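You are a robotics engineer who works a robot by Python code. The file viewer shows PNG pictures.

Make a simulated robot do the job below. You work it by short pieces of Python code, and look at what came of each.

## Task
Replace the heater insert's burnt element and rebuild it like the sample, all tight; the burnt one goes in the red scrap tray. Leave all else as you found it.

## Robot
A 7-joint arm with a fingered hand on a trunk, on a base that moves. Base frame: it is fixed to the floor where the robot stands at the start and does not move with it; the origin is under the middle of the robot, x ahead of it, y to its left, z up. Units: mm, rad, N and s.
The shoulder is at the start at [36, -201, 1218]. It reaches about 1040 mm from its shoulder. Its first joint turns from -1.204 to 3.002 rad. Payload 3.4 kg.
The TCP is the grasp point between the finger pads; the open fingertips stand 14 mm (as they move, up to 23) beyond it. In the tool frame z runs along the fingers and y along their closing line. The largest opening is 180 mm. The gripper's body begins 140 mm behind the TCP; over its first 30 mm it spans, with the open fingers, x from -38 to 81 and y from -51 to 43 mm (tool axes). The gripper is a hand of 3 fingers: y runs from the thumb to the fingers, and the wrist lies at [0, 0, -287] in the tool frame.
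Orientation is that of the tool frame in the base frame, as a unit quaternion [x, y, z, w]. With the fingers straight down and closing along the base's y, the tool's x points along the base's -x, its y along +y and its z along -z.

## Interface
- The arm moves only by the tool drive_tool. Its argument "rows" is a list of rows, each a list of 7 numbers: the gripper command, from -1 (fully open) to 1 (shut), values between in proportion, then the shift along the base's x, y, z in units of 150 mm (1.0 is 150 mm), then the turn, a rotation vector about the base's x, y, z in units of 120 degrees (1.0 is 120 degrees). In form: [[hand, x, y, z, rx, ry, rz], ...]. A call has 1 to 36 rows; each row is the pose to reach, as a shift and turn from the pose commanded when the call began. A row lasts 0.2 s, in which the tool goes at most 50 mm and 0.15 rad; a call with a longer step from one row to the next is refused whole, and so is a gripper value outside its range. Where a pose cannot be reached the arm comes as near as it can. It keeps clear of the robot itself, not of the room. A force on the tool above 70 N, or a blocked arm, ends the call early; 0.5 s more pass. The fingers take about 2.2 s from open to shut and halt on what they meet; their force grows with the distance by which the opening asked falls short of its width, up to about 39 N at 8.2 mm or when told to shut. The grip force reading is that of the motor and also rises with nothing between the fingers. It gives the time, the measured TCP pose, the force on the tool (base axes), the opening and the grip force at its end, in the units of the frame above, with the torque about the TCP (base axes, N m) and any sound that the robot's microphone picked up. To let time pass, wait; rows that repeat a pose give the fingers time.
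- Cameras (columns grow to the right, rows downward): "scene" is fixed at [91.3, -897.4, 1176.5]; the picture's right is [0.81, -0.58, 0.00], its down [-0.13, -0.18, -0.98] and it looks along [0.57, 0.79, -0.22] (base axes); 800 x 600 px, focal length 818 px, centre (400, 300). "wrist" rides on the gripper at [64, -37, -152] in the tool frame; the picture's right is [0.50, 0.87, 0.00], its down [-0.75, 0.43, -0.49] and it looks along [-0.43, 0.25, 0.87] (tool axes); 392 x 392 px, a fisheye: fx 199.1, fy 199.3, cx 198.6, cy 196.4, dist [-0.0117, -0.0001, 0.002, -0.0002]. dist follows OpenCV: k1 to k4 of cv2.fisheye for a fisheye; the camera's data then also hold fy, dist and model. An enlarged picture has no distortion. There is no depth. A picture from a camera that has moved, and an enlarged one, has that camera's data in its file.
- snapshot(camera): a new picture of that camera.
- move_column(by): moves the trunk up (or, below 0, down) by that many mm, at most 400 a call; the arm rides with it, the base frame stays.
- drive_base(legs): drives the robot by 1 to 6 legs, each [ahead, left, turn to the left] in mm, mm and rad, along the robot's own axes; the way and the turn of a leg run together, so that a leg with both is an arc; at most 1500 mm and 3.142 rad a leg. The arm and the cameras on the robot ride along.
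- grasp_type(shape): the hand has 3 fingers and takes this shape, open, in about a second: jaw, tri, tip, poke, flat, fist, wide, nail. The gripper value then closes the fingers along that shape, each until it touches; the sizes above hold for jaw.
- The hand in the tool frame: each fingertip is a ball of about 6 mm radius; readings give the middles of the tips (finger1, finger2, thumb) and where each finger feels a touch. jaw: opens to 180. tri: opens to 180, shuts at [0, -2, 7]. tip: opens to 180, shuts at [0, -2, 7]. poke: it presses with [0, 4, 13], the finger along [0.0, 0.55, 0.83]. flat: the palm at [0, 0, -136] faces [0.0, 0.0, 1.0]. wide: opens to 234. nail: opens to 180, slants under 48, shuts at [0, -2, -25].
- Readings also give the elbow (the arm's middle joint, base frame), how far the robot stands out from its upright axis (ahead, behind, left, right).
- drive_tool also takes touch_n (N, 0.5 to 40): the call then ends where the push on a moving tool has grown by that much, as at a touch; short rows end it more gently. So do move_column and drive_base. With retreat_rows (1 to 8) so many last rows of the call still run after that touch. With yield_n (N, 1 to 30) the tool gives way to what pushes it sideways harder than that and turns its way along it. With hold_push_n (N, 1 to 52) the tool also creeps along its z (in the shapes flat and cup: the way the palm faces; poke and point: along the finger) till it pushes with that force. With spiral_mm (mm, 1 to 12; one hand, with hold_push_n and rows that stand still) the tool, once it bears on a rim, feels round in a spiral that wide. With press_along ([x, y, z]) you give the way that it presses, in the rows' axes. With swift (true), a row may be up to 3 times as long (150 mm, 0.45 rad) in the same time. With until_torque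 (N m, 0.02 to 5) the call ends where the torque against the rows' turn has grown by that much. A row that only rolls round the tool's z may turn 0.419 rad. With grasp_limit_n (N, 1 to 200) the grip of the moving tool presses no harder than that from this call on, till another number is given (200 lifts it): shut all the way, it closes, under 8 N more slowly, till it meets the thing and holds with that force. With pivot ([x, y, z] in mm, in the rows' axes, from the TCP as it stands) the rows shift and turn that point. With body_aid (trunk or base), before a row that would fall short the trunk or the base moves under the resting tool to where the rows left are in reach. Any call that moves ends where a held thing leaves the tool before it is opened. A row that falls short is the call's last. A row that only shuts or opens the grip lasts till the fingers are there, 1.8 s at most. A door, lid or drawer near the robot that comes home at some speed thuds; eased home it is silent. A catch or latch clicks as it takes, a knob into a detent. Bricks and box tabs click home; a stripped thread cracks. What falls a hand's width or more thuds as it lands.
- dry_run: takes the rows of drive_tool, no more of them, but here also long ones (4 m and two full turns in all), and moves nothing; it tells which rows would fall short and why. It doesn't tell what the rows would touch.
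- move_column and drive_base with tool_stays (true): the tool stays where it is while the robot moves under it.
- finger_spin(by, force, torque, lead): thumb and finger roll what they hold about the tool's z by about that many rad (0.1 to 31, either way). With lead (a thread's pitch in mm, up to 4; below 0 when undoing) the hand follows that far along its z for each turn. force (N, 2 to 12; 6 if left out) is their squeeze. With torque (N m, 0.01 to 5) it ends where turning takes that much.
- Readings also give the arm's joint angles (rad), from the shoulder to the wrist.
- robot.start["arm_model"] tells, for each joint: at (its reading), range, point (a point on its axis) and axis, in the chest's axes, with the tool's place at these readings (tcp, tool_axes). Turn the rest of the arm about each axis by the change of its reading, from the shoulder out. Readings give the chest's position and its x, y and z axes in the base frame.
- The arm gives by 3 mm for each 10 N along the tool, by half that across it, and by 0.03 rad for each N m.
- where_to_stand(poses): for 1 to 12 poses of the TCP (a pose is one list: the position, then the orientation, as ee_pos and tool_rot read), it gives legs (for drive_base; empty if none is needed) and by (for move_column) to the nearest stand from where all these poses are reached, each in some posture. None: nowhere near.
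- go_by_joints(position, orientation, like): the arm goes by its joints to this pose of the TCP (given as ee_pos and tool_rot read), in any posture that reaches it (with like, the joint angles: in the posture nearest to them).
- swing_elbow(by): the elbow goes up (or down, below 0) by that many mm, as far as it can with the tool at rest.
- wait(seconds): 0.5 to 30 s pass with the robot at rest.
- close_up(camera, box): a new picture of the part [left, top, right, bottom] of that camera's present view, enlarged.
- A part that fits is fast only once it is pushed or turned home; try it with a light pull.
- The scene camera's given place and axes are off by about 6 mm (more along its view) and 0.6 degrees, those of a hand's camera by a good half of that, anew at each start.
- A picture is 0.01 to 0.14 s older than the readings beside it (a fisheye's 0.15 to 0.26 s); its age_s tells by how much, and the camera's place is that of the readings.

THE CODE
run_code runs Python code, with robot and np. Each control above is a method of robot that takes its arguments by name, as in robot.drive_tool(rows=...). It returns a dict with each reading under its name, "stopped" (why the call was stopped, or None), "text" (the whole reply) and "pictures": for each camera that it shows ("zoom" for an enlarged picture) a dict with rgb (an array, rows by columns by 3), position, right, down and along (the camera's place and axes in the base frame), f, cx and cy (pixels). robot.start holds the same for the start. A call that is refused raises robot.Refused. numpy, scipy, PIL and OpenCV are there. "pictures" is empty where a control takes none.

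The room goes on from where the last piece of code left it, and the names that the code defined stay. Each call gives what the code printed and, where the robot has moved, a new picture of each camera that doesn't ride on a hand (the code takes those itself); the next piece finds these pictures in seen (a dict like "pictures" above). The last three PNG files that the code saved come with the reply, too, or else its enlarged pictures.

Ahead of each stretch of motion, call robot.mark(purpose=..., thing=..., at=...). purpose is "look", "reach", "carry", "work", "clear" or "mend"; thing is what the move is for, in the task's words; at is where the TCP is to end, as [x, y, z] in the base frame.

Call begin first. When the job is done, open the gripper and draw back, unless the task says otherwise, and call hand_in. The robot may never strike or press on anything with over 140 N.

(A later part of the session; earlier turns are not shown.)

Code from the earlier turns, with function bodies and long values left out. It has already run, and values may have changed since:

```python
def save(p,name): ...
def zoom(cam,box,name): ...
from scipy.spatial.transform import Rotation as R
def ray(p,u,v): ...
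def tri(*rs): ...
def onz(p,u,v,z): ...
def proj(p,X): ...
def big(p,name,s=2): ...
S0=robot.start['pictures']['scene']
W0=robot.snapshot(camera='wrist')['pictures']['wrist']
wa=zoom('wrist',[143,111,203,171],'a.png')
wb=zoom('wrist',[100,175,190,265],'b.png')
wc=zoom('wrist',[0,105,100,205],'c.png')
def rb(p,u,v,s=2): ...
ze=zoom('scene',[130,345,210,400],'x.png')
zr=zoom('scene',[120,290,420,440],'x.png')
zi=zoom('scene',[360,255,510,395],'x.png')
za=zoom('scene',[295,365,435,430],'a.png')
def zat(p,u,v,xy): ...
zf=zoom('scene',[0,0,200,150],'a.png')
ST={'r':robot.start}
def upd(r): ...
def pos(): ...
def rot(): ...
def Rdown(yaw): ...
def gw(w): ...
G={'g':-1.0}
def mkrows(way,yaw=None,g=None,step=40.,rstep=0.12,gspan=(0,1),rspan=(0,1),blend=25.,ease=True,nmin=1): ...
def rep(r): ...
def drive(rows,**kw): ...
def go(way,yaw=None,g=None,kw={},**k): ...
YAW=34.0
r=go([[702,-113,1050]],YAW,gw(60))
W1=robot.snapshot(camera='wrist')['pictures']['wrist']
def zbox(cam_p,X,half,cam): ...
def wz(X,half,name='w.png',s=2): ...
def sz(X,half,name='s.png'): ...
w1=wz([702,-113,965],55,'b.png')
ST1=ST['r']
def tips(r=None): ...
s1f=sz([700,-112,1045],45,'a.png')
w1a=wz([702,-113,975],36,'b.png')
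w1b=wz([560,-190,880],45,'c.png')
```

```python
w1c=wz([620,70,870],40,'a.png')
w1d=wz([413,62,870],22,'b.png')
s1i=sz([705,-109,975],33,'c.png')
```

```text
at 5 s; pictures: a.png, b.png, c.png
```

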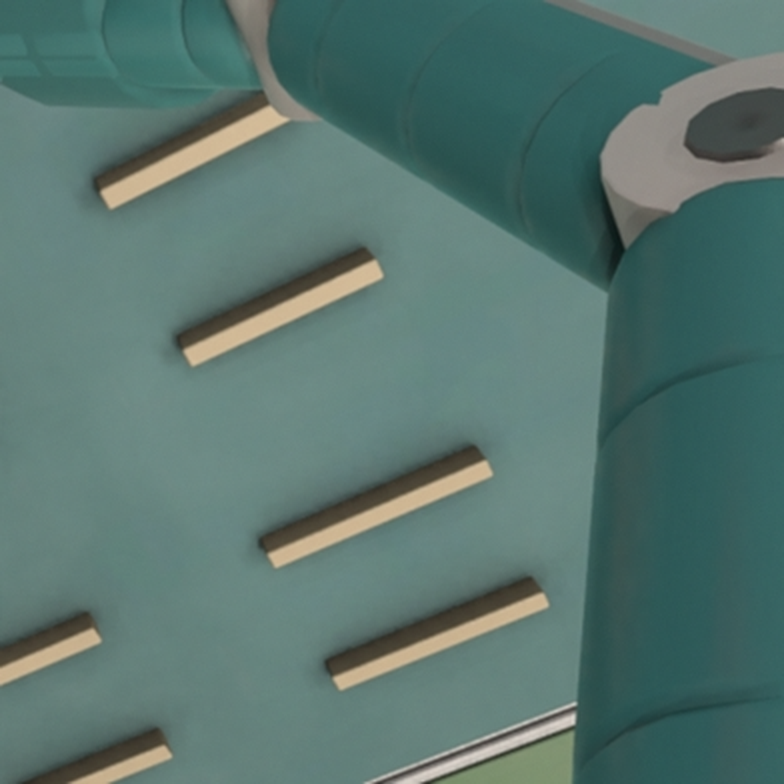

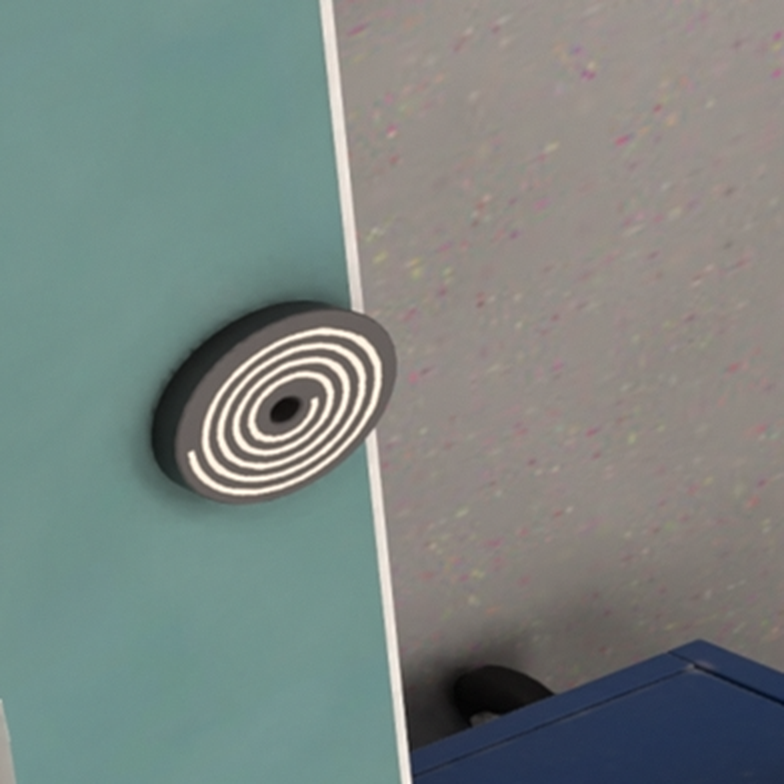

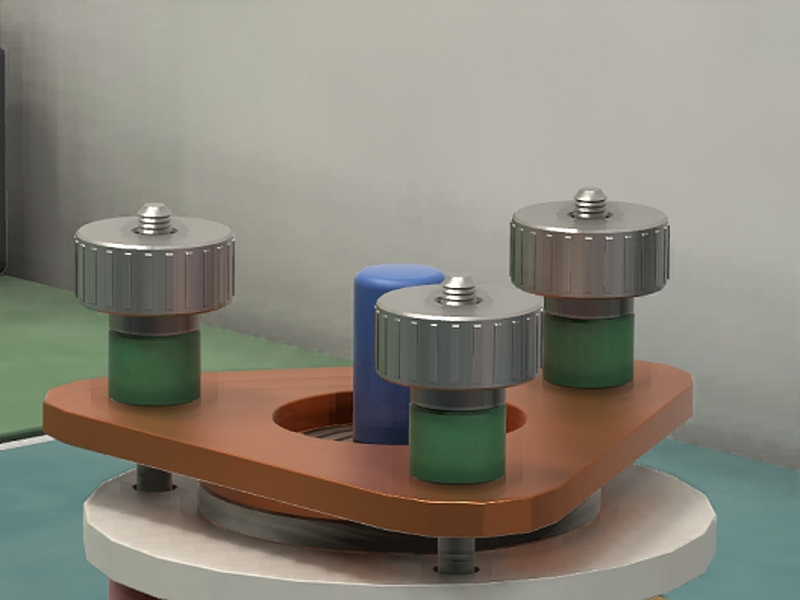

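```python
from scipy.optimize import least_squares
CAL={'s':np.zeros(6),'w':np.zeros(6)}
def iss(p): return np.linalg.norm(np.array(p['position'])-S0['position'])<1
def cor(p,cal=None):
    cal=cal or CAL; c=cal['s' if iss(p) else 'w']
    M=np.array([p['right'],p['down'],p['along']]).T
    M2=M@R.from_rotvec(np.radians(c[3:])).as_matrix()
    q=dict(p); q['position']=np.array(p['position'])+M@c[:3]; q['right'],q['down'],q['along']=M2.T
    return q
OBS=[]
def ob(name,p,u,v,s=None,sig=0.15):
    s=s or (1 if iss(p) else 2); OBS.append((name,{k:v_ for k,v_ in p.items() if k!='rgb'},u/s,v/s,sig))
KN={}
ob('A',s1i,154,205);ob('B',s1i,458,278);ob('C',s1i,590,189);ob('pin',s1i,400,274)
ob('A',w1a,600,544);ob('B',w1a,322,63);ob('C',w1a,76,545);ob('pin',w1a,337,376)
ob('hold',za,674,217);ob('hold',wc,552,461);ob('hold',w1b,193,366)
ob('el',ze,330,268);ob('el',wa,416,426);ob('el',w1d,286,409)
ob('s1',za,446,65);ob('s1',wb,32,152);ob('s2',za,773,185);ob('s2',w1b,61,705);ob('s3',zi,654,449);ob('s3',w1,75,225)
for n,a,b,c in (('r1n',(534,274),(260,139),None),('r1f',(614,256),(227,245),(106,200)),('r2n',(479,251),(395,191),(380,268)),('r2f',(556,235),(357,293),(188,358)),
  ('r3n',(400,226),(578,250),(490,467)),('r3f',(491,207),(528,367),(271,560)),('r4n',(352,206),(701,297),(546,599)),('r4f',(442,189),(647,411),(336,683))):
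    ob(n,zr,*a,sig=0.7);ob(n,wb,*b,sig=0.4)
    if c: ob(n,w1c,*c,sig=0.4)
KN['f2_1']=tips(ST1)[1]; ob('f2_1',s1f,338,238,sig=0.6)
KN['f2_0']=tips(robot.start)[1]; ob('f2_0',zf,543,448,sig=1.0)
KN['th_0']=tips(robot.start)[2]; ob('th_0',zf,412,451,sig=1.0)
SAME=[['A','B','C'],['s1','s2','s3'],['r1n','r1f','r2n','r2f','r3n','r3f','r4n','r4f']]
PT={}
def BA(verbose=True):
    names=sorted({o[0] for o in OBS}-set(KN))
    X0=[PT[n] if n in PT else tri(*[ray(cor(o[1]),o[2],o[3]) for o in OBS if o[0]==n])[0] for n in names]
    def f(x,ret=False):
        cal={'s':x[:6],'w':x[6:12]}; P=dict(KN); P.update({n:x[12+3*i:15+3*i] for i,n in enumerate(names)})
        res=[];rr=[]
        for n,p,u,v,sig in OBS:
            q=cor(p,cal); dist=np.linalg.norm(P[n]-q['position'])
            e=(proj(q,P[n])-[u,v])/q['f']*dist; rr.append((n,'s' if iss(p) else 'w',e))
            res+=list(e/np.hypot(sig,0 if iss(p) else 0.15+dist*0.0005))
        for g in SAME:
            z=np.array([P[n][2] for n in g]); res+=list((z-z.mean())/0.1)
        res+=list(x[:3]/[4,4,8])+list(x[3:6]/0.45)+list(x[6:9]/[2.5,2.5,3.5])+list(x[9:12]/0.3)
        return (P,rr) if ret else np.array(res)
    s=least_squares(f,np.r_[CAL['s'],CAL['w'],np.ravel(X0)])
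    CAL['s'],CAL['w']=s.x[:6],s.x[6:12]; P,rr=f(s.x,True); PT.update(P)
    cov=np.sqrt(np.diag(np.linalg.inv(s.jac.T@s.jac)))
    print('cost',s.cost,len(s.fun),CAL,cov[:12])
    if verbose:
        for i,n in enumerate(names): print(n,P[n],'+-',cov[12+3*i:15+3*i],[(c,np.round(e,1).tolist()) for m,c,e in rr if m==n])
        for n in KN: print(n,[(c,np.round(e,1).tolist()) for m,c,e in rr if m==n])
BA()
print(np.mean([PT[k] for k in 'ABC'],0),[np.linalg.norm(PT[a]-PT[b]) for a,b in ('AB','BC','CA')])
```

```text
cost 13.195225938723958 118 {'s': array([ 4.79, -1.07, -6.39, -0.6 , -0.01, -0.  ]), 'w': array([ 1.64,  1.34,  4.03, -0.07, -0.18, -0.02])} [1.75 1.72 2.01 0.09 0.08 0.07 0.63 1.18 0.93 0.12 0.06 0.07]
A [686.98 -85.06 976.64] +- [0.65 1.01 0.52] [('s', [0.0, 0.0]), ('w', [0.1, 0.1])]
B [ 691.61 -147.34  976.56] +- [0.7  1.05 0.52] [('s', [0.0, -0.2]), ('w', [0.2, -0.1])]
C [ 742.91 -112.    976.69] +- [0.68 1.02 0.53] [('s', [-0.0, 0.2]), ('w', [-0.1, 0.1])]
el [417.71  64.56 858.54] +- [0.69 0.92 0.59] [('s', [-0.0, 0.0]), ('w', [-0.2, 0.3]), ('w', [0.2, 0.0])]
hold [ 586.9  -234.29  890.72] +- [0.75 1.14 0.6 ] [('s', [0.0, -0.0]), ('w', [0.0, -0.1]), ('w', [0.0, 0.0])]
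pin [ 707.02 -114.95  969.54] +- [0.68 1.03 0.54] [('s', [-0.0, -0.0]), ('w', [-0.0, -0.0])]
r1f [657.57   6.6  858.5 ] +- [0.65 0.92 0.63] [('s', [-0.5, -0.3]), ('w', [-0.2, -0.0]), ('w', [-0.2, 0.0])]
r1n [608.55   2.58 858.5 ] +- [0.78 0.99 0.63] [('s', [-0.2, -0.1]), ('w', [-0.1, 0.1])]
r2f [653.48  56.38 858.51] +- [0.63 0.88 0.63] [('s', [0.2, -0.1]), ('w', [0.1, -0.1]), ('w', [0.0, 0.0])]
r2n [604.51  52.29 858.52] +- [0.65 0.89 0.63] [('s', [-0.4, 0.5]), ('w', [-0.1, 0.0]), ('w', [-0.2, 0.1])]
r3f [653.04 126.42 858.49] +- [0.62 0.83 0.63] [('s', [0.0, -0.4]), ('w', [-0.2, -0.1]), ('w', [0.1, 0.1])]
r3n [594.04 121.   858.51] +- [0.64 0.85 0.63] [('s', [-0.5, -0.4]), ('w', [0.2, -0.0]), ('w', [-0.4, -0.3])]
r4f [649.09 176.28 858.5 ] +- [0.62 0.81 0.63] [('s', [0.2, -0.3]), ('w', [-0.1, -0.2]), ('w', [0.1, 0.1])]
r4n [590.07 170.68 858.52] +- [0.64 0.84 0.63] [('s', [-0.0, 0.3]), ('w', [0.5, 0.3]), ('w', [-0.2, -0.5])]
s1 [648.4  -64.29 866.46] +- [0.64 1.01 0.58] [('s', [0.0, 0.1]), ('w', [0.1, 0.1])]
s2 [ 657.14 -173.62  866.46] +- [0.7  1.06 0.58] [('s', [-0.0, 0.1]), ('w', [-0.2, 0.1])]
s3 [ 766.33 -164.97  866.38] +- [0.73 1.03 0.59] [('s', [0.0, -0.1]), ('w', [0.1, -0.2])]
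f2_1 [('s', [-0.1, 0.5])]
f2_0 [('s', [1.7, -0.4])]
th_0 [('s', [-0.7, -0.8])]
[ 707.17 -114.8   976.63] [np.float64(62.44775083928599), np.float64(62.29551679989148), np.float64(62.078671552206416)]
at 5 s; pictures: none, as the robot has not moved
```

```python
q=cor(s1i); B=PT['B']; vd=(B-q['position'])[:2]; vd/=np.linalg.norm(vd)
def znear(q,u,v,c,rad):
    vd=(np.array(c)-q['position'])[:2]; vd/=np.linalg.norm(vd); return round(float(zat(q,u,v,np.array(c[:2])-vd*rad)[2]),1)
sc=np.linalg.norm(B-q['position'])/q['f']
print('mm/px',sc,'nut',168*sc,'spacer',96*sc,'stud',37*sc)
print('nut top',znear(q,458,321,B,11),'head bottom',znear(q,458,389,B,11),'collar bottom',znear(q,458,412,B,6),'plate top',znear(q,458,484,B,6),'white top',znear(q,457,574,B,2.5))
robot.mark(purpose='reach',thing='blue centre pin of the heater insert',at=[707,-115,969])
r=go([[707.1,-114.9,1010],[707.1,-114.9,990]],YAW,gw(24),step=25)
print(tips(),tips().mean(0))
ST2=ST['r']
w2=wz([707,-115,972],40,'a.png'); s2=sz([707,-115,975],40,'b.png')
for X in tips(): print(proj(cor(s2),X),proj(cor(w2),X)*2)
print([proj(cor(w2),PT[k])*2 for k in ('A','B','C','pin')])
```

```text
mm/px 0.1327775944394398 nut 22.306635865825886 spacer 12.746649066186219 stud 4.912770994259272
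nut top 972.9 head bottom 963.7 collar bottom 959.5 plate top 949.7 white top 936.5
t 6.7 stop None pos [707.1, -114.1, 992.4] ypr [33.97 -0.03  0.11] F [-0.3, 0.2, 0.4] T [-0.01, 0.02, 0.0] w 23.0 gf 0.0
[[ 689.35 -114.95  986.11]
 [ 713.98  -98.36  985.83]
 [ 717.54 -129.23  985.46]] [ 706.96 -114.18  985.8 ]
[285.83 185.13] [557.24 365.11]
[343.13 155.25] [391.95 614.35]
[474.31 183.47] [203.14 357.38]
[array([692.55, 570.17]), array([373.93,  17.77]), array([ 74.72, 572.98]), array([382.26, 375.17])]
at 7 s; pictures: scene, a.png, b.png
```

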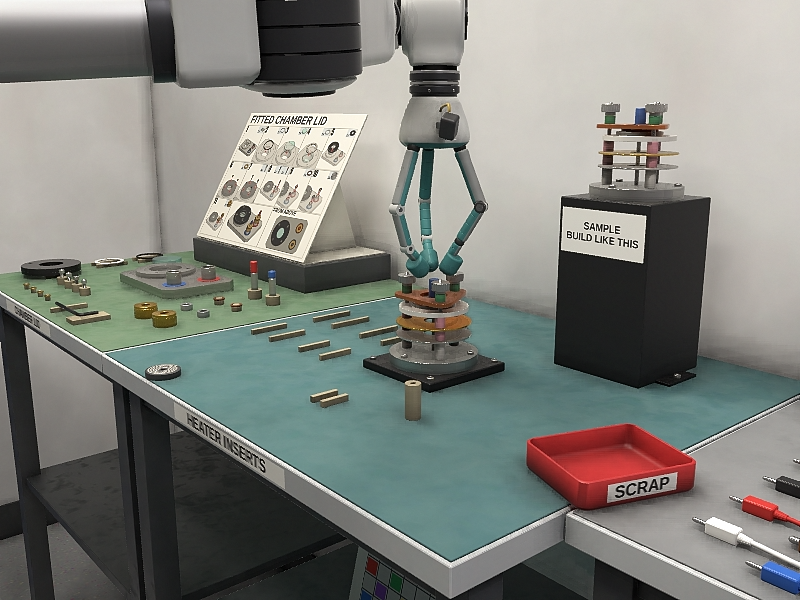

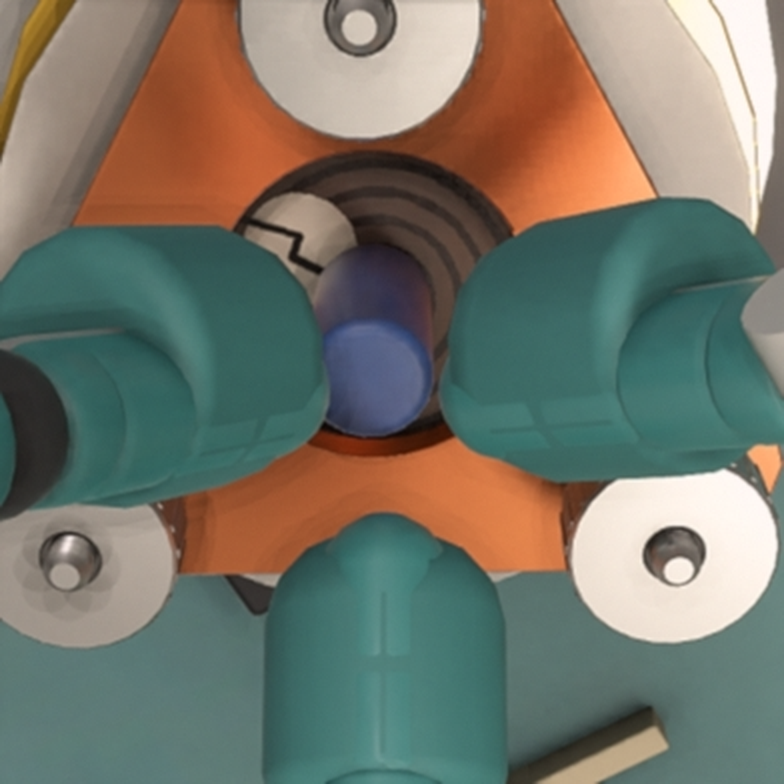

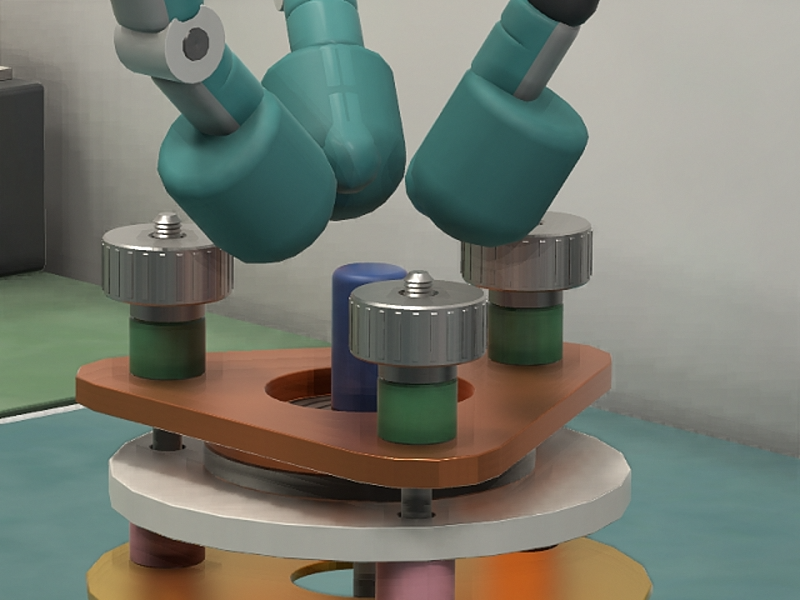

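```python
r=robot.snapshot(camera='wrist'); print(r['text']); print(r.keys())
w2=wz([707,-115,972],40,'a.png'); s2=sz([707,-115,975],40,'b.png')
print({k:v for k,v in w2.items() if k!='rgb'})
```

```text
taken
dict_keys(['stopped', 'text', 'taken', 'pictures'])
{'position': array([ 673.7, -180.3, 1143.8]), 'right': array([-0.9 ,  0.44,  0.  ]), 'down': array([0.38, 0.78, 0.49]), 'along': array([ 0.22,  0.44, -0.87]), 'f': 928.3, 'cx': 203.8, 'cy': 307.0, 'age_s': 0.185}
at 7 s; pictures: a.png, b.png
```

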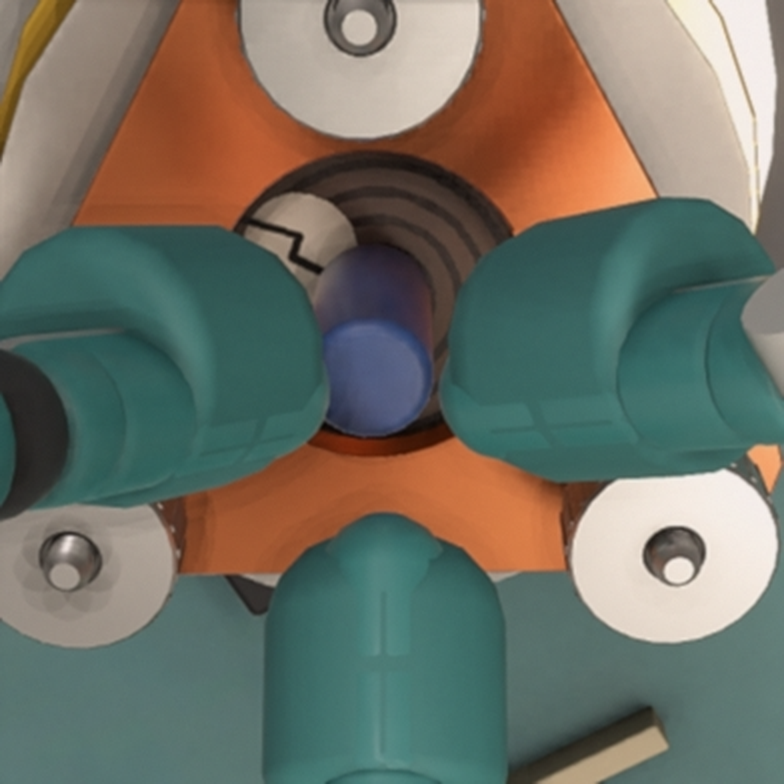

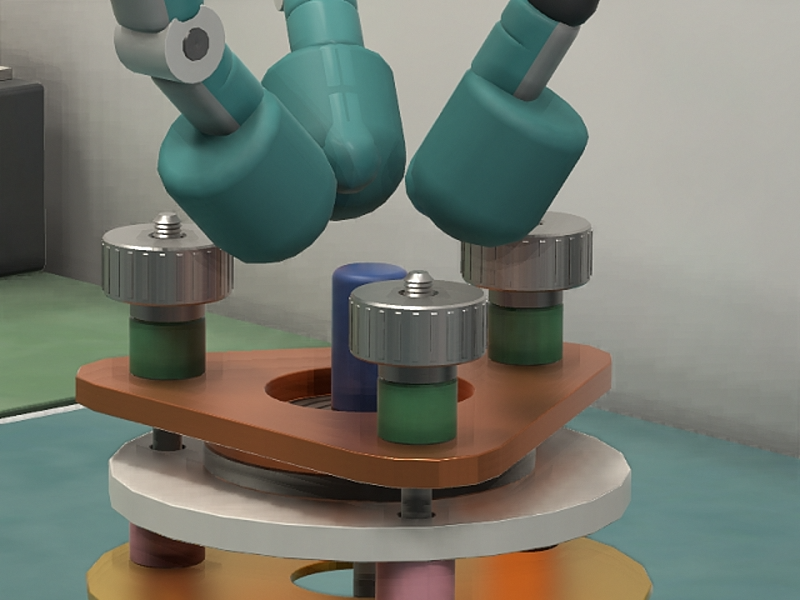

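```python
r=upd(robot.wait(seconds=0.5)); print(r['text'])
for X in tips(): print(X,proj(cor(s2),X),proj(cor(w2),X)*2)
```

```text
t: 7.2
ee_pos: [707.3, -113.9, 992.4]
tool_rot: [-0.292, 0.956, 0.001, 0.0]
force: [-0.2, 0.9, 0.1]
mean force: [-0.11, 0.17, -0.32]
wrist_torque: [-0.03, 0.01, 0.0]
width: 23.6
gripper_force: 0.1
shape: tip
fingertips: [[16.3, 8.7, 6.9], [-15.6, 9.3, 7.3], [-0.2, -18.4, 6.9]]
joint angles: [1.679, 0.398, -1.496, 1.279, 1.59, -1.679, -1.281]
elbow: [399.9, -320.2, 1244.1]
trunk travel left (down, up): [-325.0, 217.0]
robot x, y, heading: [0.9, 1.2, -0.0]
stands out: [758.0, 256.0, 239.0, 400.0]
chest position: [20.1, -4.0, 1219.1]
chest axes: [[0.9985, 0.0002, -0.0551], [0.0, 1.0, 0.0032], [0.0551, -0.0032, 0.9985]]
[ 688.92 -115.78  985.51] [286.73 189.81] [557.48 352.76]
[715.04 -97.46 985.13] [344.81 157.83] [386.35 622.19]
[ 717.74 -129.03  985.46] [474.49 183.15] [202.27 360.18]
at 7 s; pictures: scene
```

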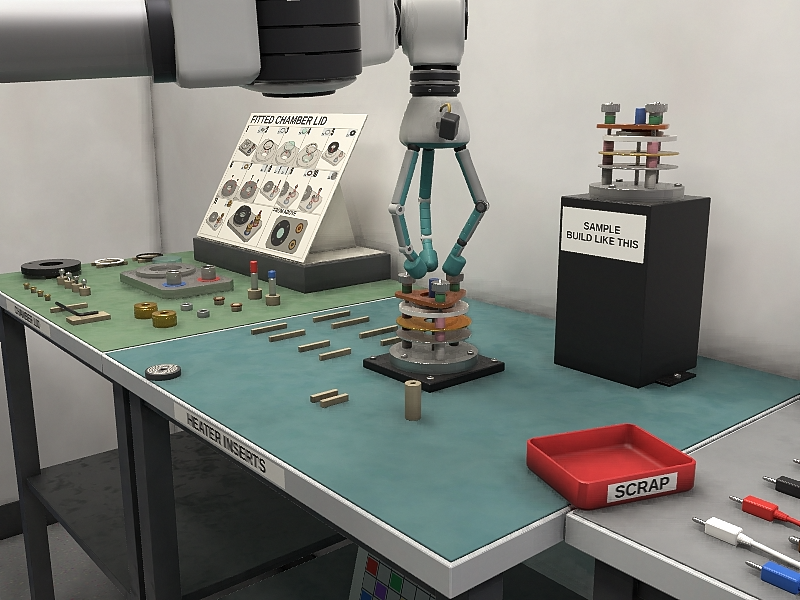

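```python
ST2=ST['r']
w2=wz([707,-115,972],40,'a.png'); s2=sz([707,-115,975],40,'b.png')
print({k:v for k,v in w2.items() if k!='rgb'})
for X in tips(): print(X,proj(cor(s2),X),proj(cor(w2),X)*2)
print([proj(cor(w2),PT[k])*2 for k in ('A','B','C','pin')])
```

```text
{'position': array([ 673.9, -180.1, 1143.8]), 'right': array([-0.9 ,  0.44,  0.  ]), 'down': array([0.38, 0.78, 0.49]), 'along': array([ 0.22,  0.44, -0.87]), 'f': 928.3, 'cx': 203.8, 'cy': 307.0, 'age_s': 0.194}
[ 688.92 -115.78  985.51] [286.73 189.81] [558.75 349.72]
[715.04 -97.46 985.13] [344.81 157.83] [387.36 619.55]
[ 717.74 -129.03  985.46] [474.49 183.15] [203.25 357.09]
[array([693.75, 567.63]), array([375.12,  14.29]), array([ 75.5 , 570.33]), array([383.28, 372.4 ])]
at 7 s; pictures: a.png, b.png
```

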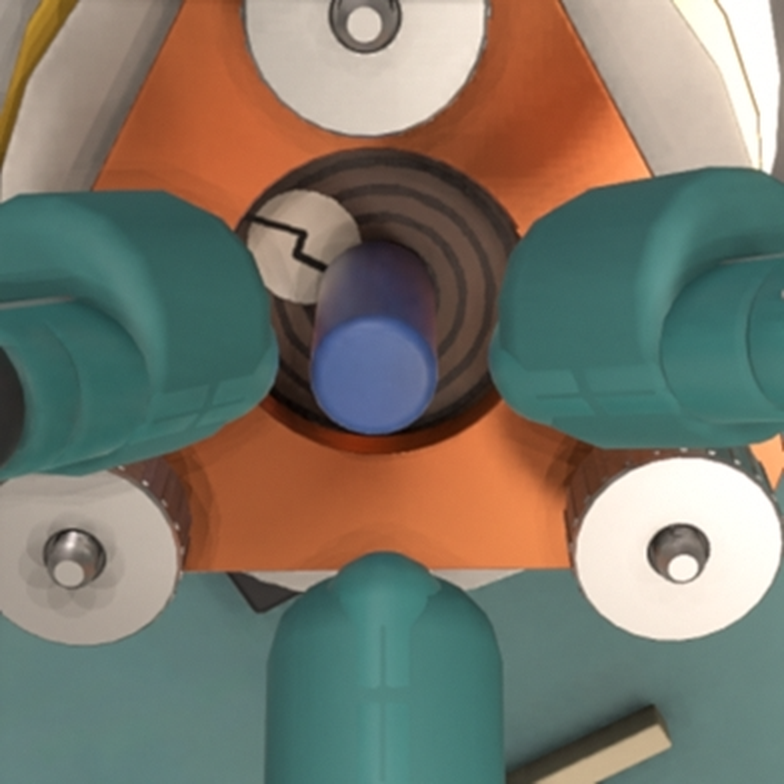

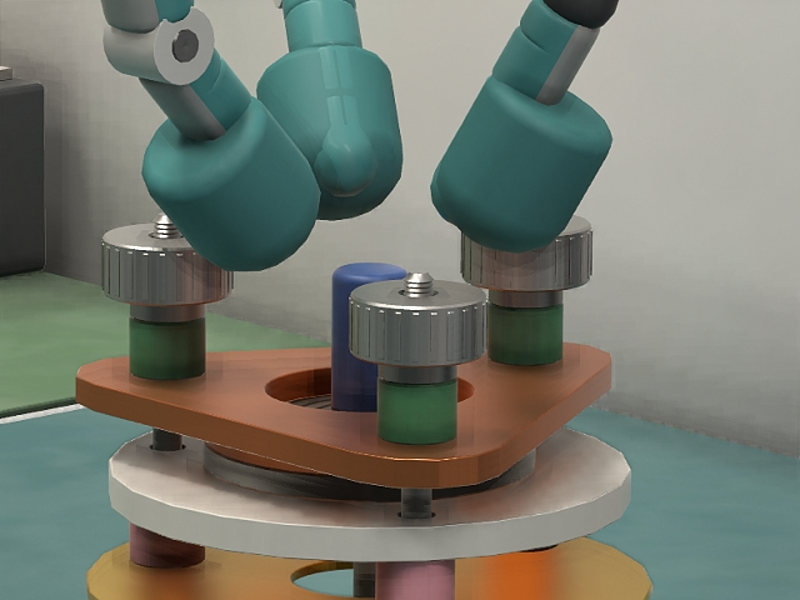

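```python
def Mof(p): return np.array([p['right'],p['down'],p['along']]).T
POSES={0:robot.start,1:ST1,2:ST2}
for k,p in ((0,W0),(1,w1a),(2,w2)):
    Rt=R.from_quat(POSES[k]['tool_rot']); print(Rt.inv().apply(p['position']-np.array(POSES[k]['ee_pos'])), np.round((Rt.inv()*R.from_matrix(Mof(p))).as_rotvec(degrees=True),2))
MR0=R.from_quat(robot.start['tool_rot']).inv()*R.from_matrix(Mof(W0)); MP0=np.array([64,-37,-152.])
def posek(p): return 0 if abs(p['position'][2]-1333.6)<1 else 1
O2=[(n,p,u,v,s,None if iss(p) else posek(p)) for n,p,u,v,s in OBS if n not in KN]
def ob2(name,p,u,v,k=None,sig=0.12,s=None):
    s=s or (1 if iss(p) else 2); O2.append((name,{a:b for a,b in p.items() if a!='rgb'},u/s,v/s,sig,None if iss(p) else k))
ob2((1,1),s1f,338,235,sig=0.6); ob2((0,1),zf,543,448,sig=1.0); ob2((0,2),zf,412,451,sig=1.0)
ob2((2,1),s2,346,160,sig=0.4); ob2((2,2),s2,431+36,192,sig=0.7)
ob2((2,0),w2,556,356,2,0.5); ob2((2,2),w2,212,357,2,0.5); ob2((2,1),w2,384,616,2,0.4)
for n,uv in (('A',(683,567)),('B',(364,24)),('C',(69,572)),('pin',(374,376))): ob2(n,w2,*uv,2)
MOUNT=np.zeros(6); DP={}
def toolpose(k,d):
    r=POSES[k]; return np.array(r['ee_pos'])+d[:3], R.from_rotvec(np.radians(d[3:]))*R.from_quat(r['tool_rot'])
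def wcam(p,T,Rt,m=None):
    m=MOUNT if m is None else m
    q=dict(p); q['position']=T+Rt.apply(MP0+m[:3]); q['right'],q['down'],q['along']=(Rt*MR0*R.from_rotvec(np.radians(m[3:]))).as_matrix().T
    return q
def BA2(verbose=True):
    global MOUNT
    names=sorted({o[0] for o in O2 if isinstance(o[0],str)}); ks=sorted(POSES)
    def f(x,ret=False):
        cal={'s':x[:6]}; m=x[6:12]; D={k:x[12+6*i:18+6*i] for i,k in enumerate(ks)}; o=12+6*len(ks)
        P={n:x[o+3*i:o+3+3*i] for i,n in enumerate(names)}; TP={k:toolpose(k,D[k]) for k in ks}
        res=[];rr=[]
        for n,p,u,v,sig,k in O2:
            q=cor(p,cal) if k is None else wcam(p,*TP[k],m)
            X=P[n] if isinstance(n,str) else TP[n[0]][0]+TP[n[0]][1].apply(POSES[n[0]]['fingertips'][n[1]] if isinstance(n[1],int) else n[1])
            dist=np.linalg.norm(X-q['position']); e=(proj(q,X)-[u,v])/q['f']*dist; rr.append((n,k,e))
            res+=list(e/np.hypot(sig,0 if k is None else dist*0.0004))
        for g in SAME:
            z=np.array([P[n][2] for n in g]); res+=list((z-z.mean())/0.07)
        for k in ks: res+=list(D[k][:3]/0.8)+list(D[k][3:]/0.12)
        res+=list(x[:3]/[4,4,8])+list(x[3:6]/0.45)+list(m[:3]/3)+list(m[3:]/0.3)
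        return (P,D,rr) if ret else np.array(res)
    s=least_squares(f,np.r_[CAL['s'],MOUNT,np.ravel([DP.get(k,np.zeros(6)) for k in ks]),np.ravel([PT[n] for n in names])])
    CAL['s']=s.x[:6]; MOUNT=s.x[6:12]; P,D,rr=f(s.x,True); PT.update(P); DP.update(D)
    cov=np.sqrt(np.diag(np.linalg.inv(s.jac.T@s.jac)))
    print('cost',s.cost,len(s.fun),CAL['s'],MOUNT,cov[:12]); print(D)
    if verbose:
        for n in names: print(n,P[n],[(c,np.round(e,1).tolist()) for m,c,e in rr if m==n])
        print([(m,c,np.round(e,1).tolist()) for m,c,e in rr if not isinstance(m,str)])
BA2()
print(toolpose(2,DP[2])[0])
```

```text
[  65.71  -36.6  -153.47] [-26.83 -15.41  58.59]
[  65.11  -36.26 -154.11] [-26.64 -15.34  58.65]
[  64.6   -35.95 -151.51] [-26.67 -15.43  58.56]
cost 22.48967783133463 154 [ 4.64 -0.86 -7.28 -0.59  0.02 -0.07] [-0.29  3.72  1.24  0.01 -0.27 -0.01] [2.22 1.67 2.46 0.09 0.12 0.08 0.51 0.41 0.66 0.13 0.11 0.13]
{0: array([-0.04,  0.38, -0.34,  0.04, -0.1 ,  0.01]), 1: array([ 0.27, -0.17,  0.72, -0.11,  0.01, -0.  ]), 2: array([-0.34, -0.05, -0.42,  0.03,  0.02, -0.03])}
A [687.2  -85.38 976.74] [(None, [0.0, 0.0]), (1, [0.1, -0.1]), (2, [-0.0, 0.0])]
B [ 691.98 -147.54  976.69] [(None, [0.1, -0.2]), (1, [0.1, 0.0]), (2, [-0.0, -0.0])]
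C [ 743.25 -112.28  976.78] [(None, [0.0, 0.2]), (1, [-0.1, 0.1]), (2, [0.1, 0.0])]
el [417.94  64.48 858.04] [(None, [-0.0, 0.1]), (0, [-0.1, 0.1]), (1, [0.1, 0.1])]
hold [ 587.17 -234.67  890.69] [(None, [0.0, -0.0]), (0, [-0.0, -0.1]), (1, [0.0, 0.0])]
pin [ 707.34 -115.18  969.63] [(None, [-0.0, 0.0]), (1, [-0.1, 0.0]), (2, [0.0, -0.0])]
r1f [657.96   6.4  858.39] [(None, [-0.5, -0.3]), (0, [-0.1, -0.0]), (1, [-0.1, 0.0])]
r1n [608.89   2.37 858.39] [(None, [-0.2, -0.2]), (0, [-0.1, 0.0])]
r2f [653.92  56.16 858.39] [(None, [0.3, -0.2]), (0, [0.1, -0.1]), (1, [0.0, -0.0])]
r2n [604.85  52.09 858.39] [(None, [-0.4, 0.4]), (0, [-0.1, -0.0]), (1, [-0.1, 0.1])]
r3f [653.48 126.24 858.38] [(None, [0.1, -0.5]), (0, [-0.2, -0.1]), (1, [0.1, 0.1])]
r3n [594.4  120.83 858.4 ] [(None, [-0.4, -0.5]), (0, [0.3, -0.0]), (1, [-0.3, -0.3])]
r4f [649.55 176.08 858.39] [(None, [0.3, -0.4]), (0, [-0.1, -0.1]), (1, [0.1, 0.1])]
r4n [590.45 170.46 858.4 ] [(None, [0.0, 0.1]), (0, [0.4, 0.3]), (1, [-0.2, -0.5])]
s1 [648.69 -64.68 866.45] [(None, [-0.0, 0.0]), (0, [0.0, 0.1])]
s2 [ 657.46 -173.98  866.46] [(None, [-0.1, 0.1]), (1, [-0.1, 0.0])]
s3 [ 766.93 -165.21  866.42] [(None, [0.0, -0.1]), (1, [0.1, -0.1])]
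[((1, 1), None, [-0.0, 0.6]), ((0, 1), None, [1.8, -0.5]), ((0, 2), None, [-0.6, -0.7]), ((2, 1), None, [-0.8, 0.2]), ((2, 2), None, [0.6, -0.9]), ((2, 0), 2, [-0.2, -0.5]), ((2, 2), 2, [-0.8, 0.1]), ((2, 1), 2, [0.1, 0.1])]
[ 706.96 -113.95  991.98]
at 7 s; pictures: none, as the robot has not moved
```

```python
def rel(*ds,**k):
    p=pos(); return go([p+np.array(d,float) for d in ds],**k)
def grip(n,g=1.0):
    return drive([[g,0,0,0,0,0,0]],grasp_limit_n=n)
r=rel([0.4,-1.2,-8],[0.4,-1.2,-23],step=10,kw=dict(touch_n=4))
if not r['stopped']:
    r=grip(12); print(r['text'])
w3=wz([707,-115,965],40,'a.png'); s3=sz([707,-115,965],40,'b.png')
```

```text
t 8.6 stop None pos [707.5, -115.8, 968.5] ypr [33.97  0.11  0.03] F [0.9, -0.1, -0.7] T [-0.02, -0.01, 0.03] w 23.6 gf 0.0
t 9.9 stop None pos [707.8, -116.1, 968.1] ypr [33.97 -0.03  0.11] F [0.1, -0.5, 0.3] T [-0.01, -0.02, -0.01] w 8.6 gf 11.5
t: 9.9
ee_pos: [707.8, -116.1, 968.1]
tool_rot: [-0.292, 0.956, 0.001, 0.0]
force: [0.1, -0.5, 0.3]
mean force: [0.41, -0.34, 0.27]
wrist_torque: [-0.01, -0.02, -0.01]
width: 8.6
gripper_force: 11.5
shape: tip
fingertips: [[8.3, 4.5, 6.8], [-8.8, 5.5, 7.0], [-0.4, -9.2, 7.1]]
touch: [[4.4, 3.7, 6.2], [-6.7, 4.2, 7.3], [0.3, -4.1, 6.8]]
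joint angles: [1.658, 0.405, -1.527, 1.288, 1.583, -1.635, -1.281]
elbow: [402.3, -323.8, 1232.6]
joints allow a turn about the tool's z of: [4.189, -1.571]
trunk travel left (down, up): [-325.0, 217.0]
robot x, y, heading: [0.9, 1.2, -0.0]
stands out: [758.0, 256.0, 239.0, 402.0]
chest position: [21.0, -4.4, 1221.3]
chest axes: [[0.9985, 0.0002, -0.0548], [0.0, 1.0, 0.0034], [0.0548, -0.0034, 0.9985]]
at 10 s; pictures: scene, a.png, b.png
```

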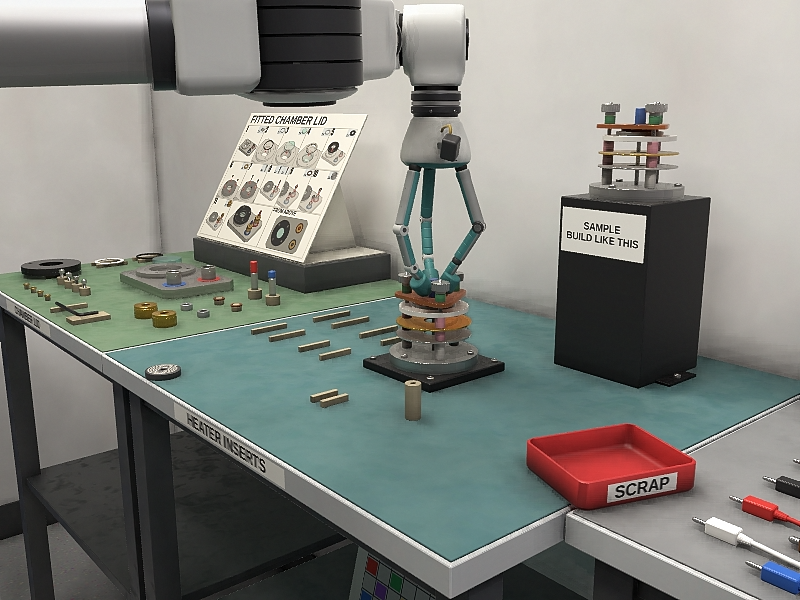

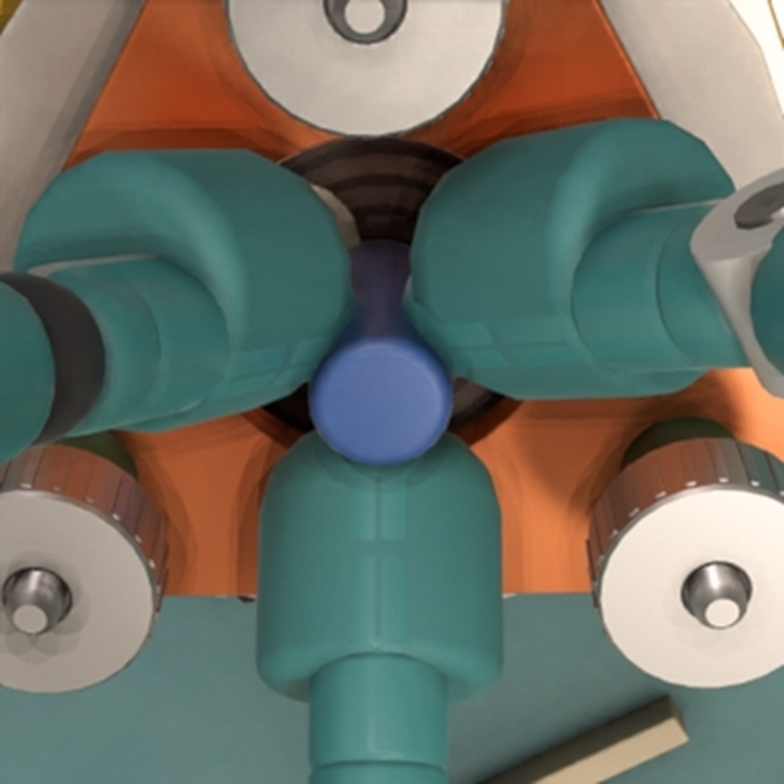

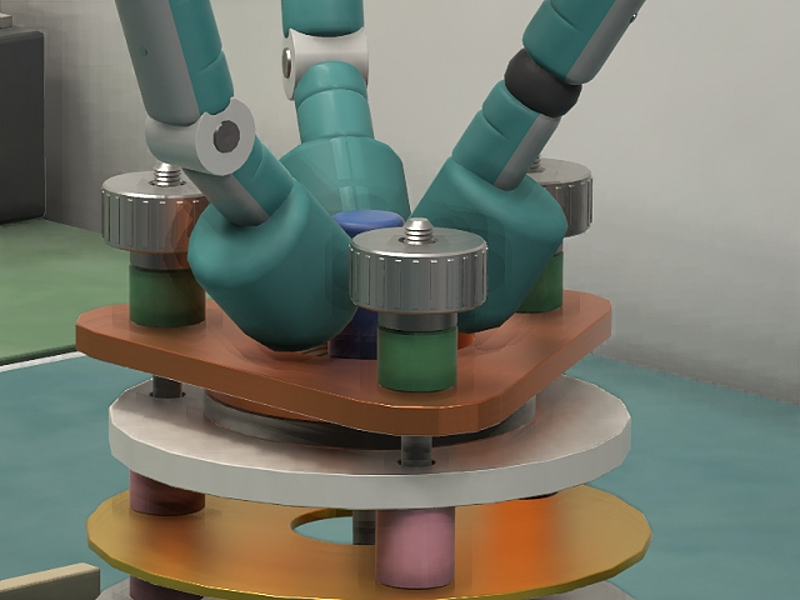

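```python
POSES[3]=ST['r']
for n,uv in (('A',(721,612)),('B',(364,13)),('C',(29,617))): ob2(n,w3,*uv,3)
BA2(False); print(toolpose(3,DP[3])[0])
robot.mark(purpose='carry',thing='blue centre pin, to its wooden holder',at=[587,-235,945])
r=rel([0,0,25],step=10,kw=dict(touch_n=8))
if not r['stopped']:
    r=rel([0,0,95],step=25)
print(r['text'])
s4=sz([707,-115,1020],70,'b.png'); w4=wz(pos(),40,'a.png')
```

```text
cost 23.12898054131907 166 [ 4.56 -0.75 -7.98 -0.6   0.03 -0.07] [-0.26  3.71  1.13  0.02 -0.27 -0.  ] [2.19 1.66 2.32 0.09 0.12 0.07 0.5  0.41 0.63 0.13 0.11 0.12]
{0: array([-0.08,  0.37, -0.37,  0.04, -0.1 ,  0.  ]), 1: array([ 0.37, -0.34,  0.59, -0.12,  0.01, -0.01]), 2: array([-0.23, -0.24, -0.59,  0.02,  0.02, -0.03]), 3: array([-0.17,  0.38,  0.32,  0.01,  0.01,  0.01])}
[ 707.63 -115.72  968.42]
t 11.8 stop None pos [707.8, -116.4, 995.4] ypr [33.97 -0.03  0.11] F [-0.4, 1.0, -7.1] T [-0.01, -0.04, -0.01] w 6.9 gf 12.1
t 13.0 stop stopped in row 4: the held thing left the tool; the commanded pose is now the measured one pos [710.3, -119.0, 1036.0] ypr [33.97  0.08  0.14] F [0.7, -1.1, 0.0] T [0.03, 0.05, -0.03] w 0.0 gf 5.9
t: 13.0
ee_pos: [710.3, -119.0, 1036.0]
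tool_rot: [-0.292, 0.956, 0.001, -0.001]
force: [0.7, -1.1, 0.0]
wrist_torque: [0.03, 0.05, -0.03]
width: 0.0
gripper_force: 5.9
shape: tip
fingertips: [[4.7, 2.7, 7.9], [-5.3, 3.2, 8.4], [0.4, -4.1, 7.0]]
joint angles: [1.724, 0.38, -1.47, 1.227, 1.616, -1.737, -1.309]
elbow: [400.2, -318.1, 1266.2]
joints allow a turn about the tool's z of: [4.363, -1.571]
trunk travel left (down, up): [-328.0, 215.0]
robot x, y, heading: [0.7, 1.2, -0.0]
stands out: [763.0, 256.0, 239.0, 395.0]
chest position: [19.4, -3.4, 1225.6]
chest axes: [[0.9986, 0.0002, -0.0523], [0.0, 1.0, 0.0032], [0.0523, -0.0032, 0.9986]]
stopped in row 4: the held thing left the tool; the commanded pose is now the measured one
at 13 s; pictures: scene, b.png, a.png
```

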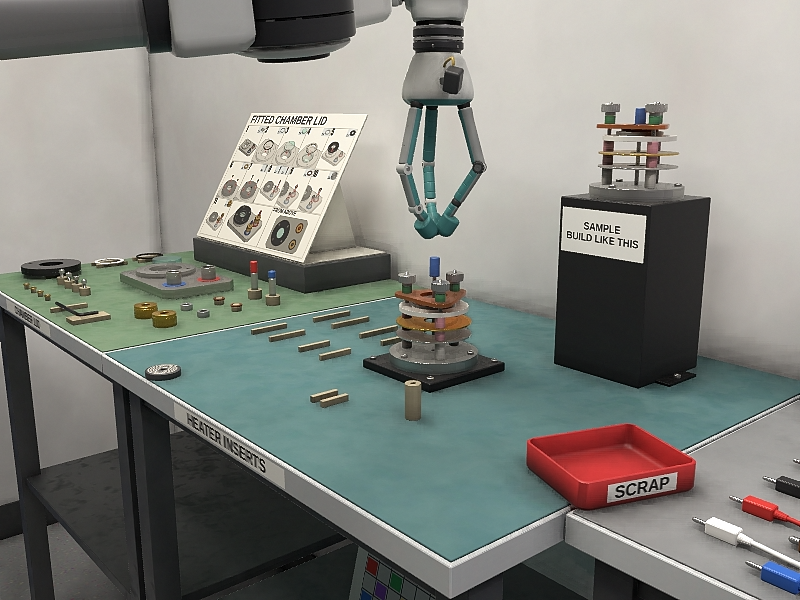

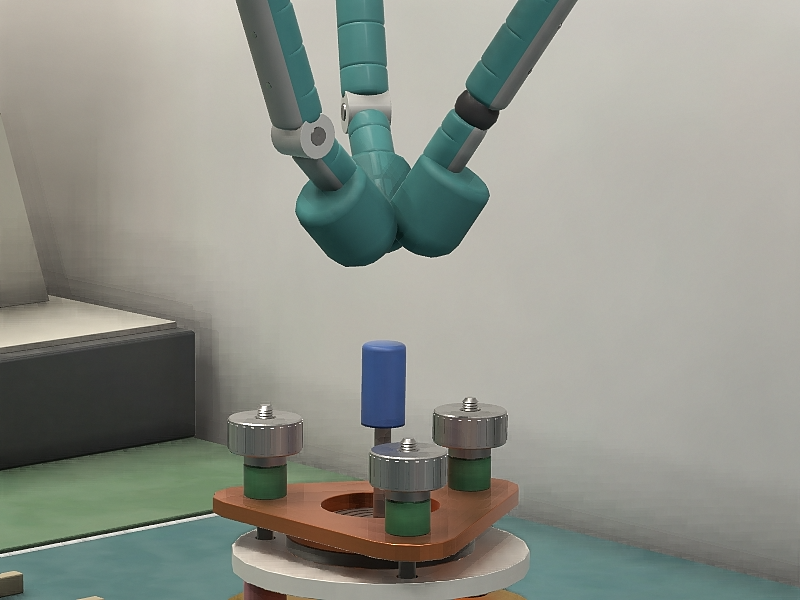

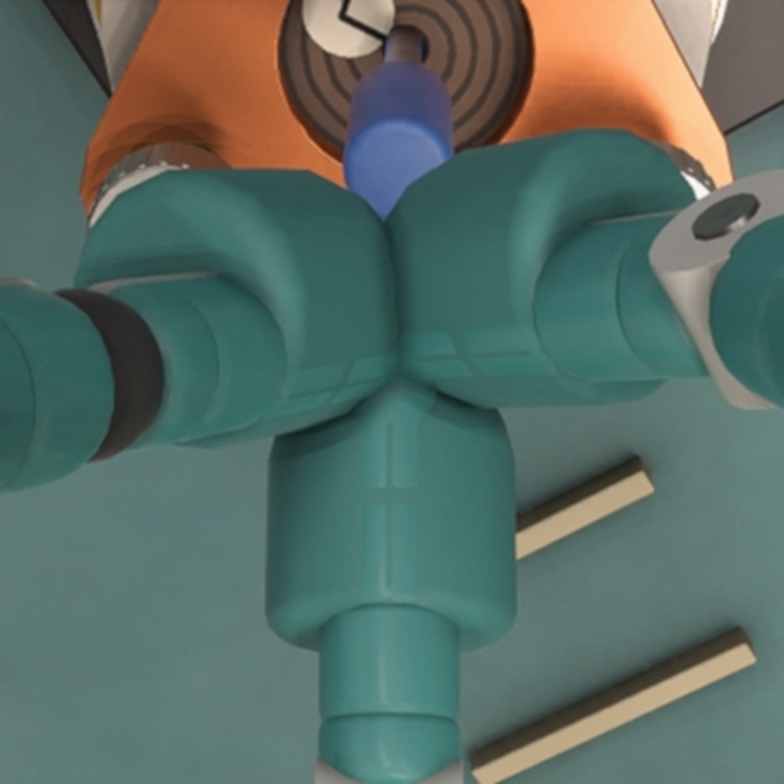

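```python
s5=sz([707,-115,935],65,'a.png'); s6=sz([707,-115,905],30,'b.png'); s7=sz([707,-115,970],33,'c.png')
```

```text
at 13 s; pictures: a.png, b.png, c.png
```

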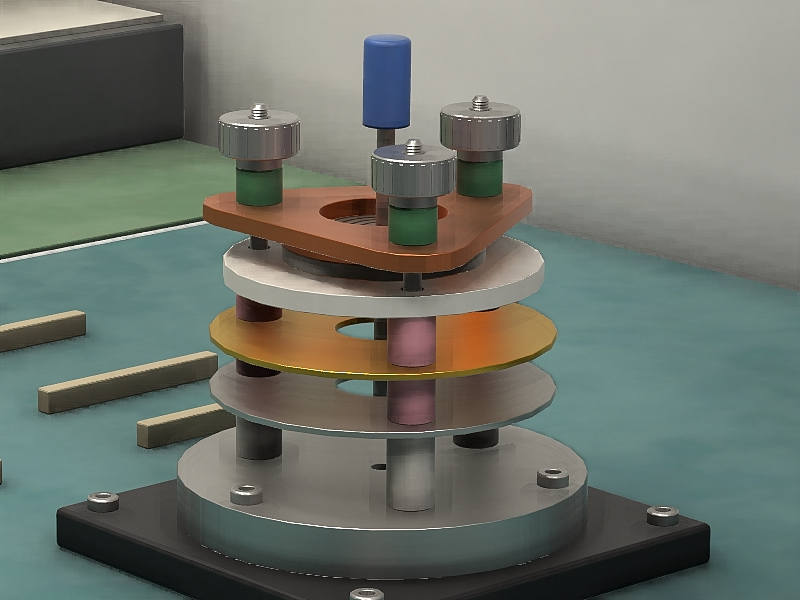

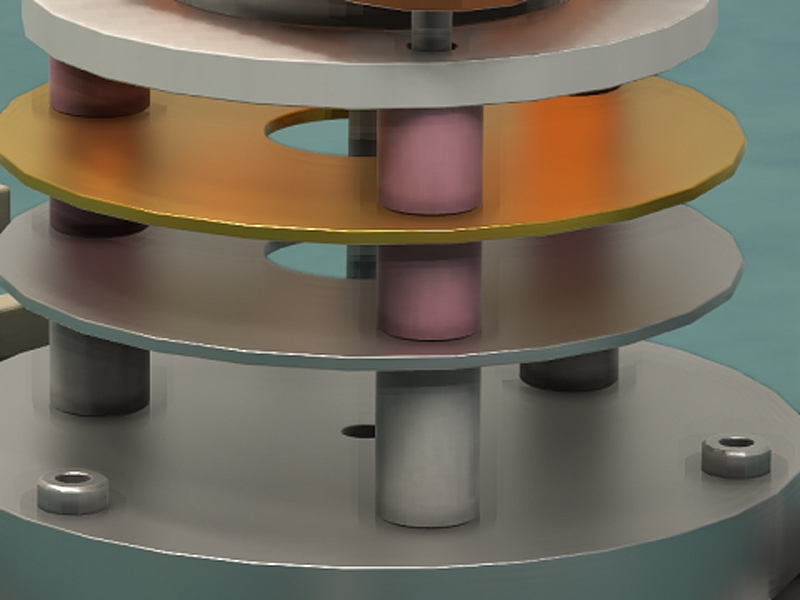

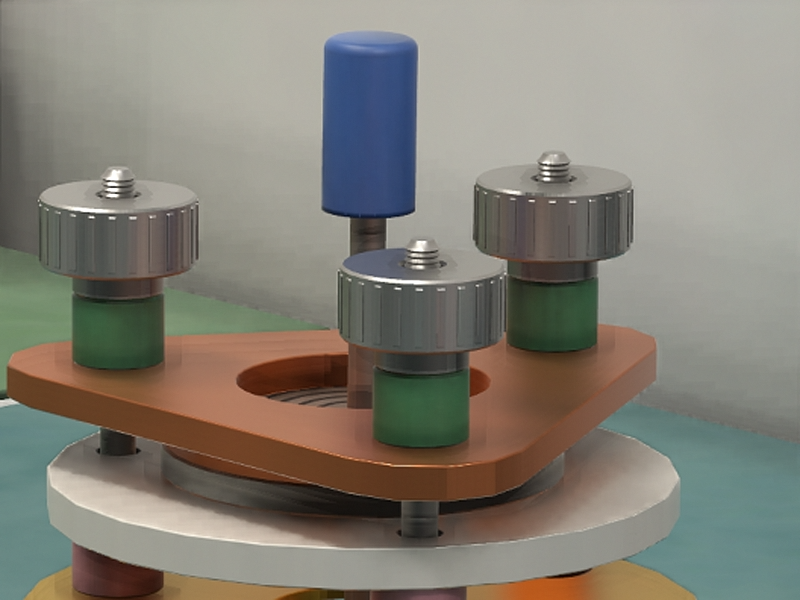

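```python
q=cor(s7); ax=PT['pin']
print('top',zat(q,371,41,ax),'head bottom',zat(q,368,208,ax),'shaft',zat(q,365,380,ax))
q=cor(s5); print('shaft low',zat(q,373.5+9,388,ax),'hole',zat(q,381,466,ax))
w5=wz([707,-115,965],30,'a.png')
r=ST['r']; qw=wcam(w5,pos(),rot()); print([proj(qw,X)*2 for X in ([*ax[:2],945],[*ax[:2],973],[*ax[:2],996])])
```

```text
top [ 708.07 -115.86  996.91] head bottom [ 707.95 -115.77  973.6 ] shaft [ 707.84 -115.68  949.34]
shaft low [ 707.83 -115.67  899.45] hole [ 707.69 -115.57  877.06]
[array([376.84, 325.26]), array([378.64, 418.01]), array([380.44, 510.89])]
at 13 s; pictures: a.png
```

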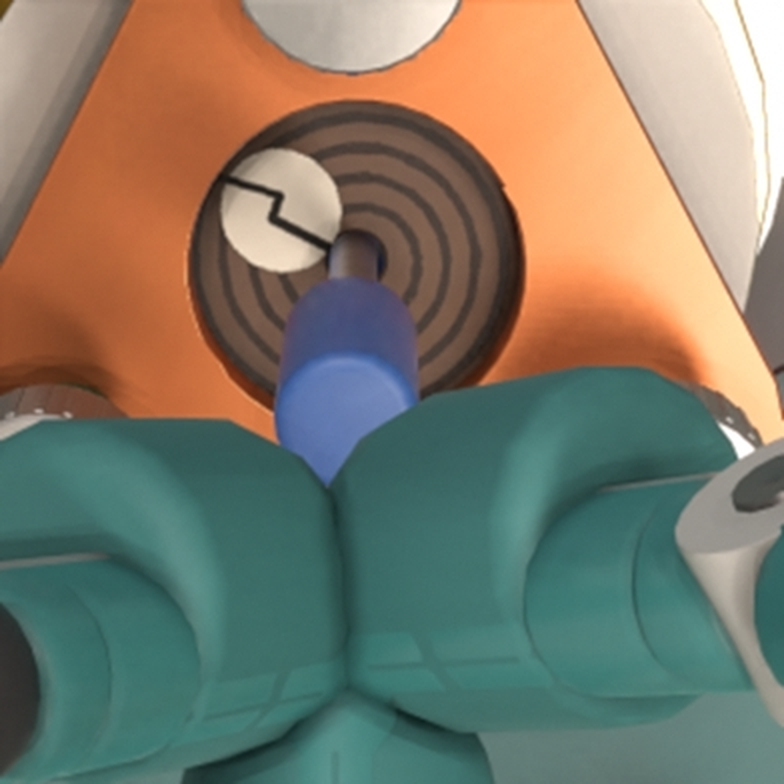

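```python
robot.mark(purpose='mend',thing='blue centre pin: grip it again, lower and firmer',at=[707.7,-115.6,987])
r=go([[707.7,-115.6,1022],[707.7,-115.6,1005],[707.7,-115.6,987]],YAW,gw(26),step=10,gspan=(0,0.15),blend=6)
w6=wz([707,-115,985],40,'a.png'); s6=sz([707,-115,985],40,'b.png')
print(tips().mean(0))
```

```text
t 15.1 stop None pos [706.3, -114.6, 987.4] ypr [33.97 -0.03  0.11] F [-0.2, -0.3, 0.6] T [-0.01, 0.0, 0.01] w 26.0 gf 0.0
[ 705.63 -114.43  980.7 ]
at 15 s; pictures: scene, a.png, b.png
```

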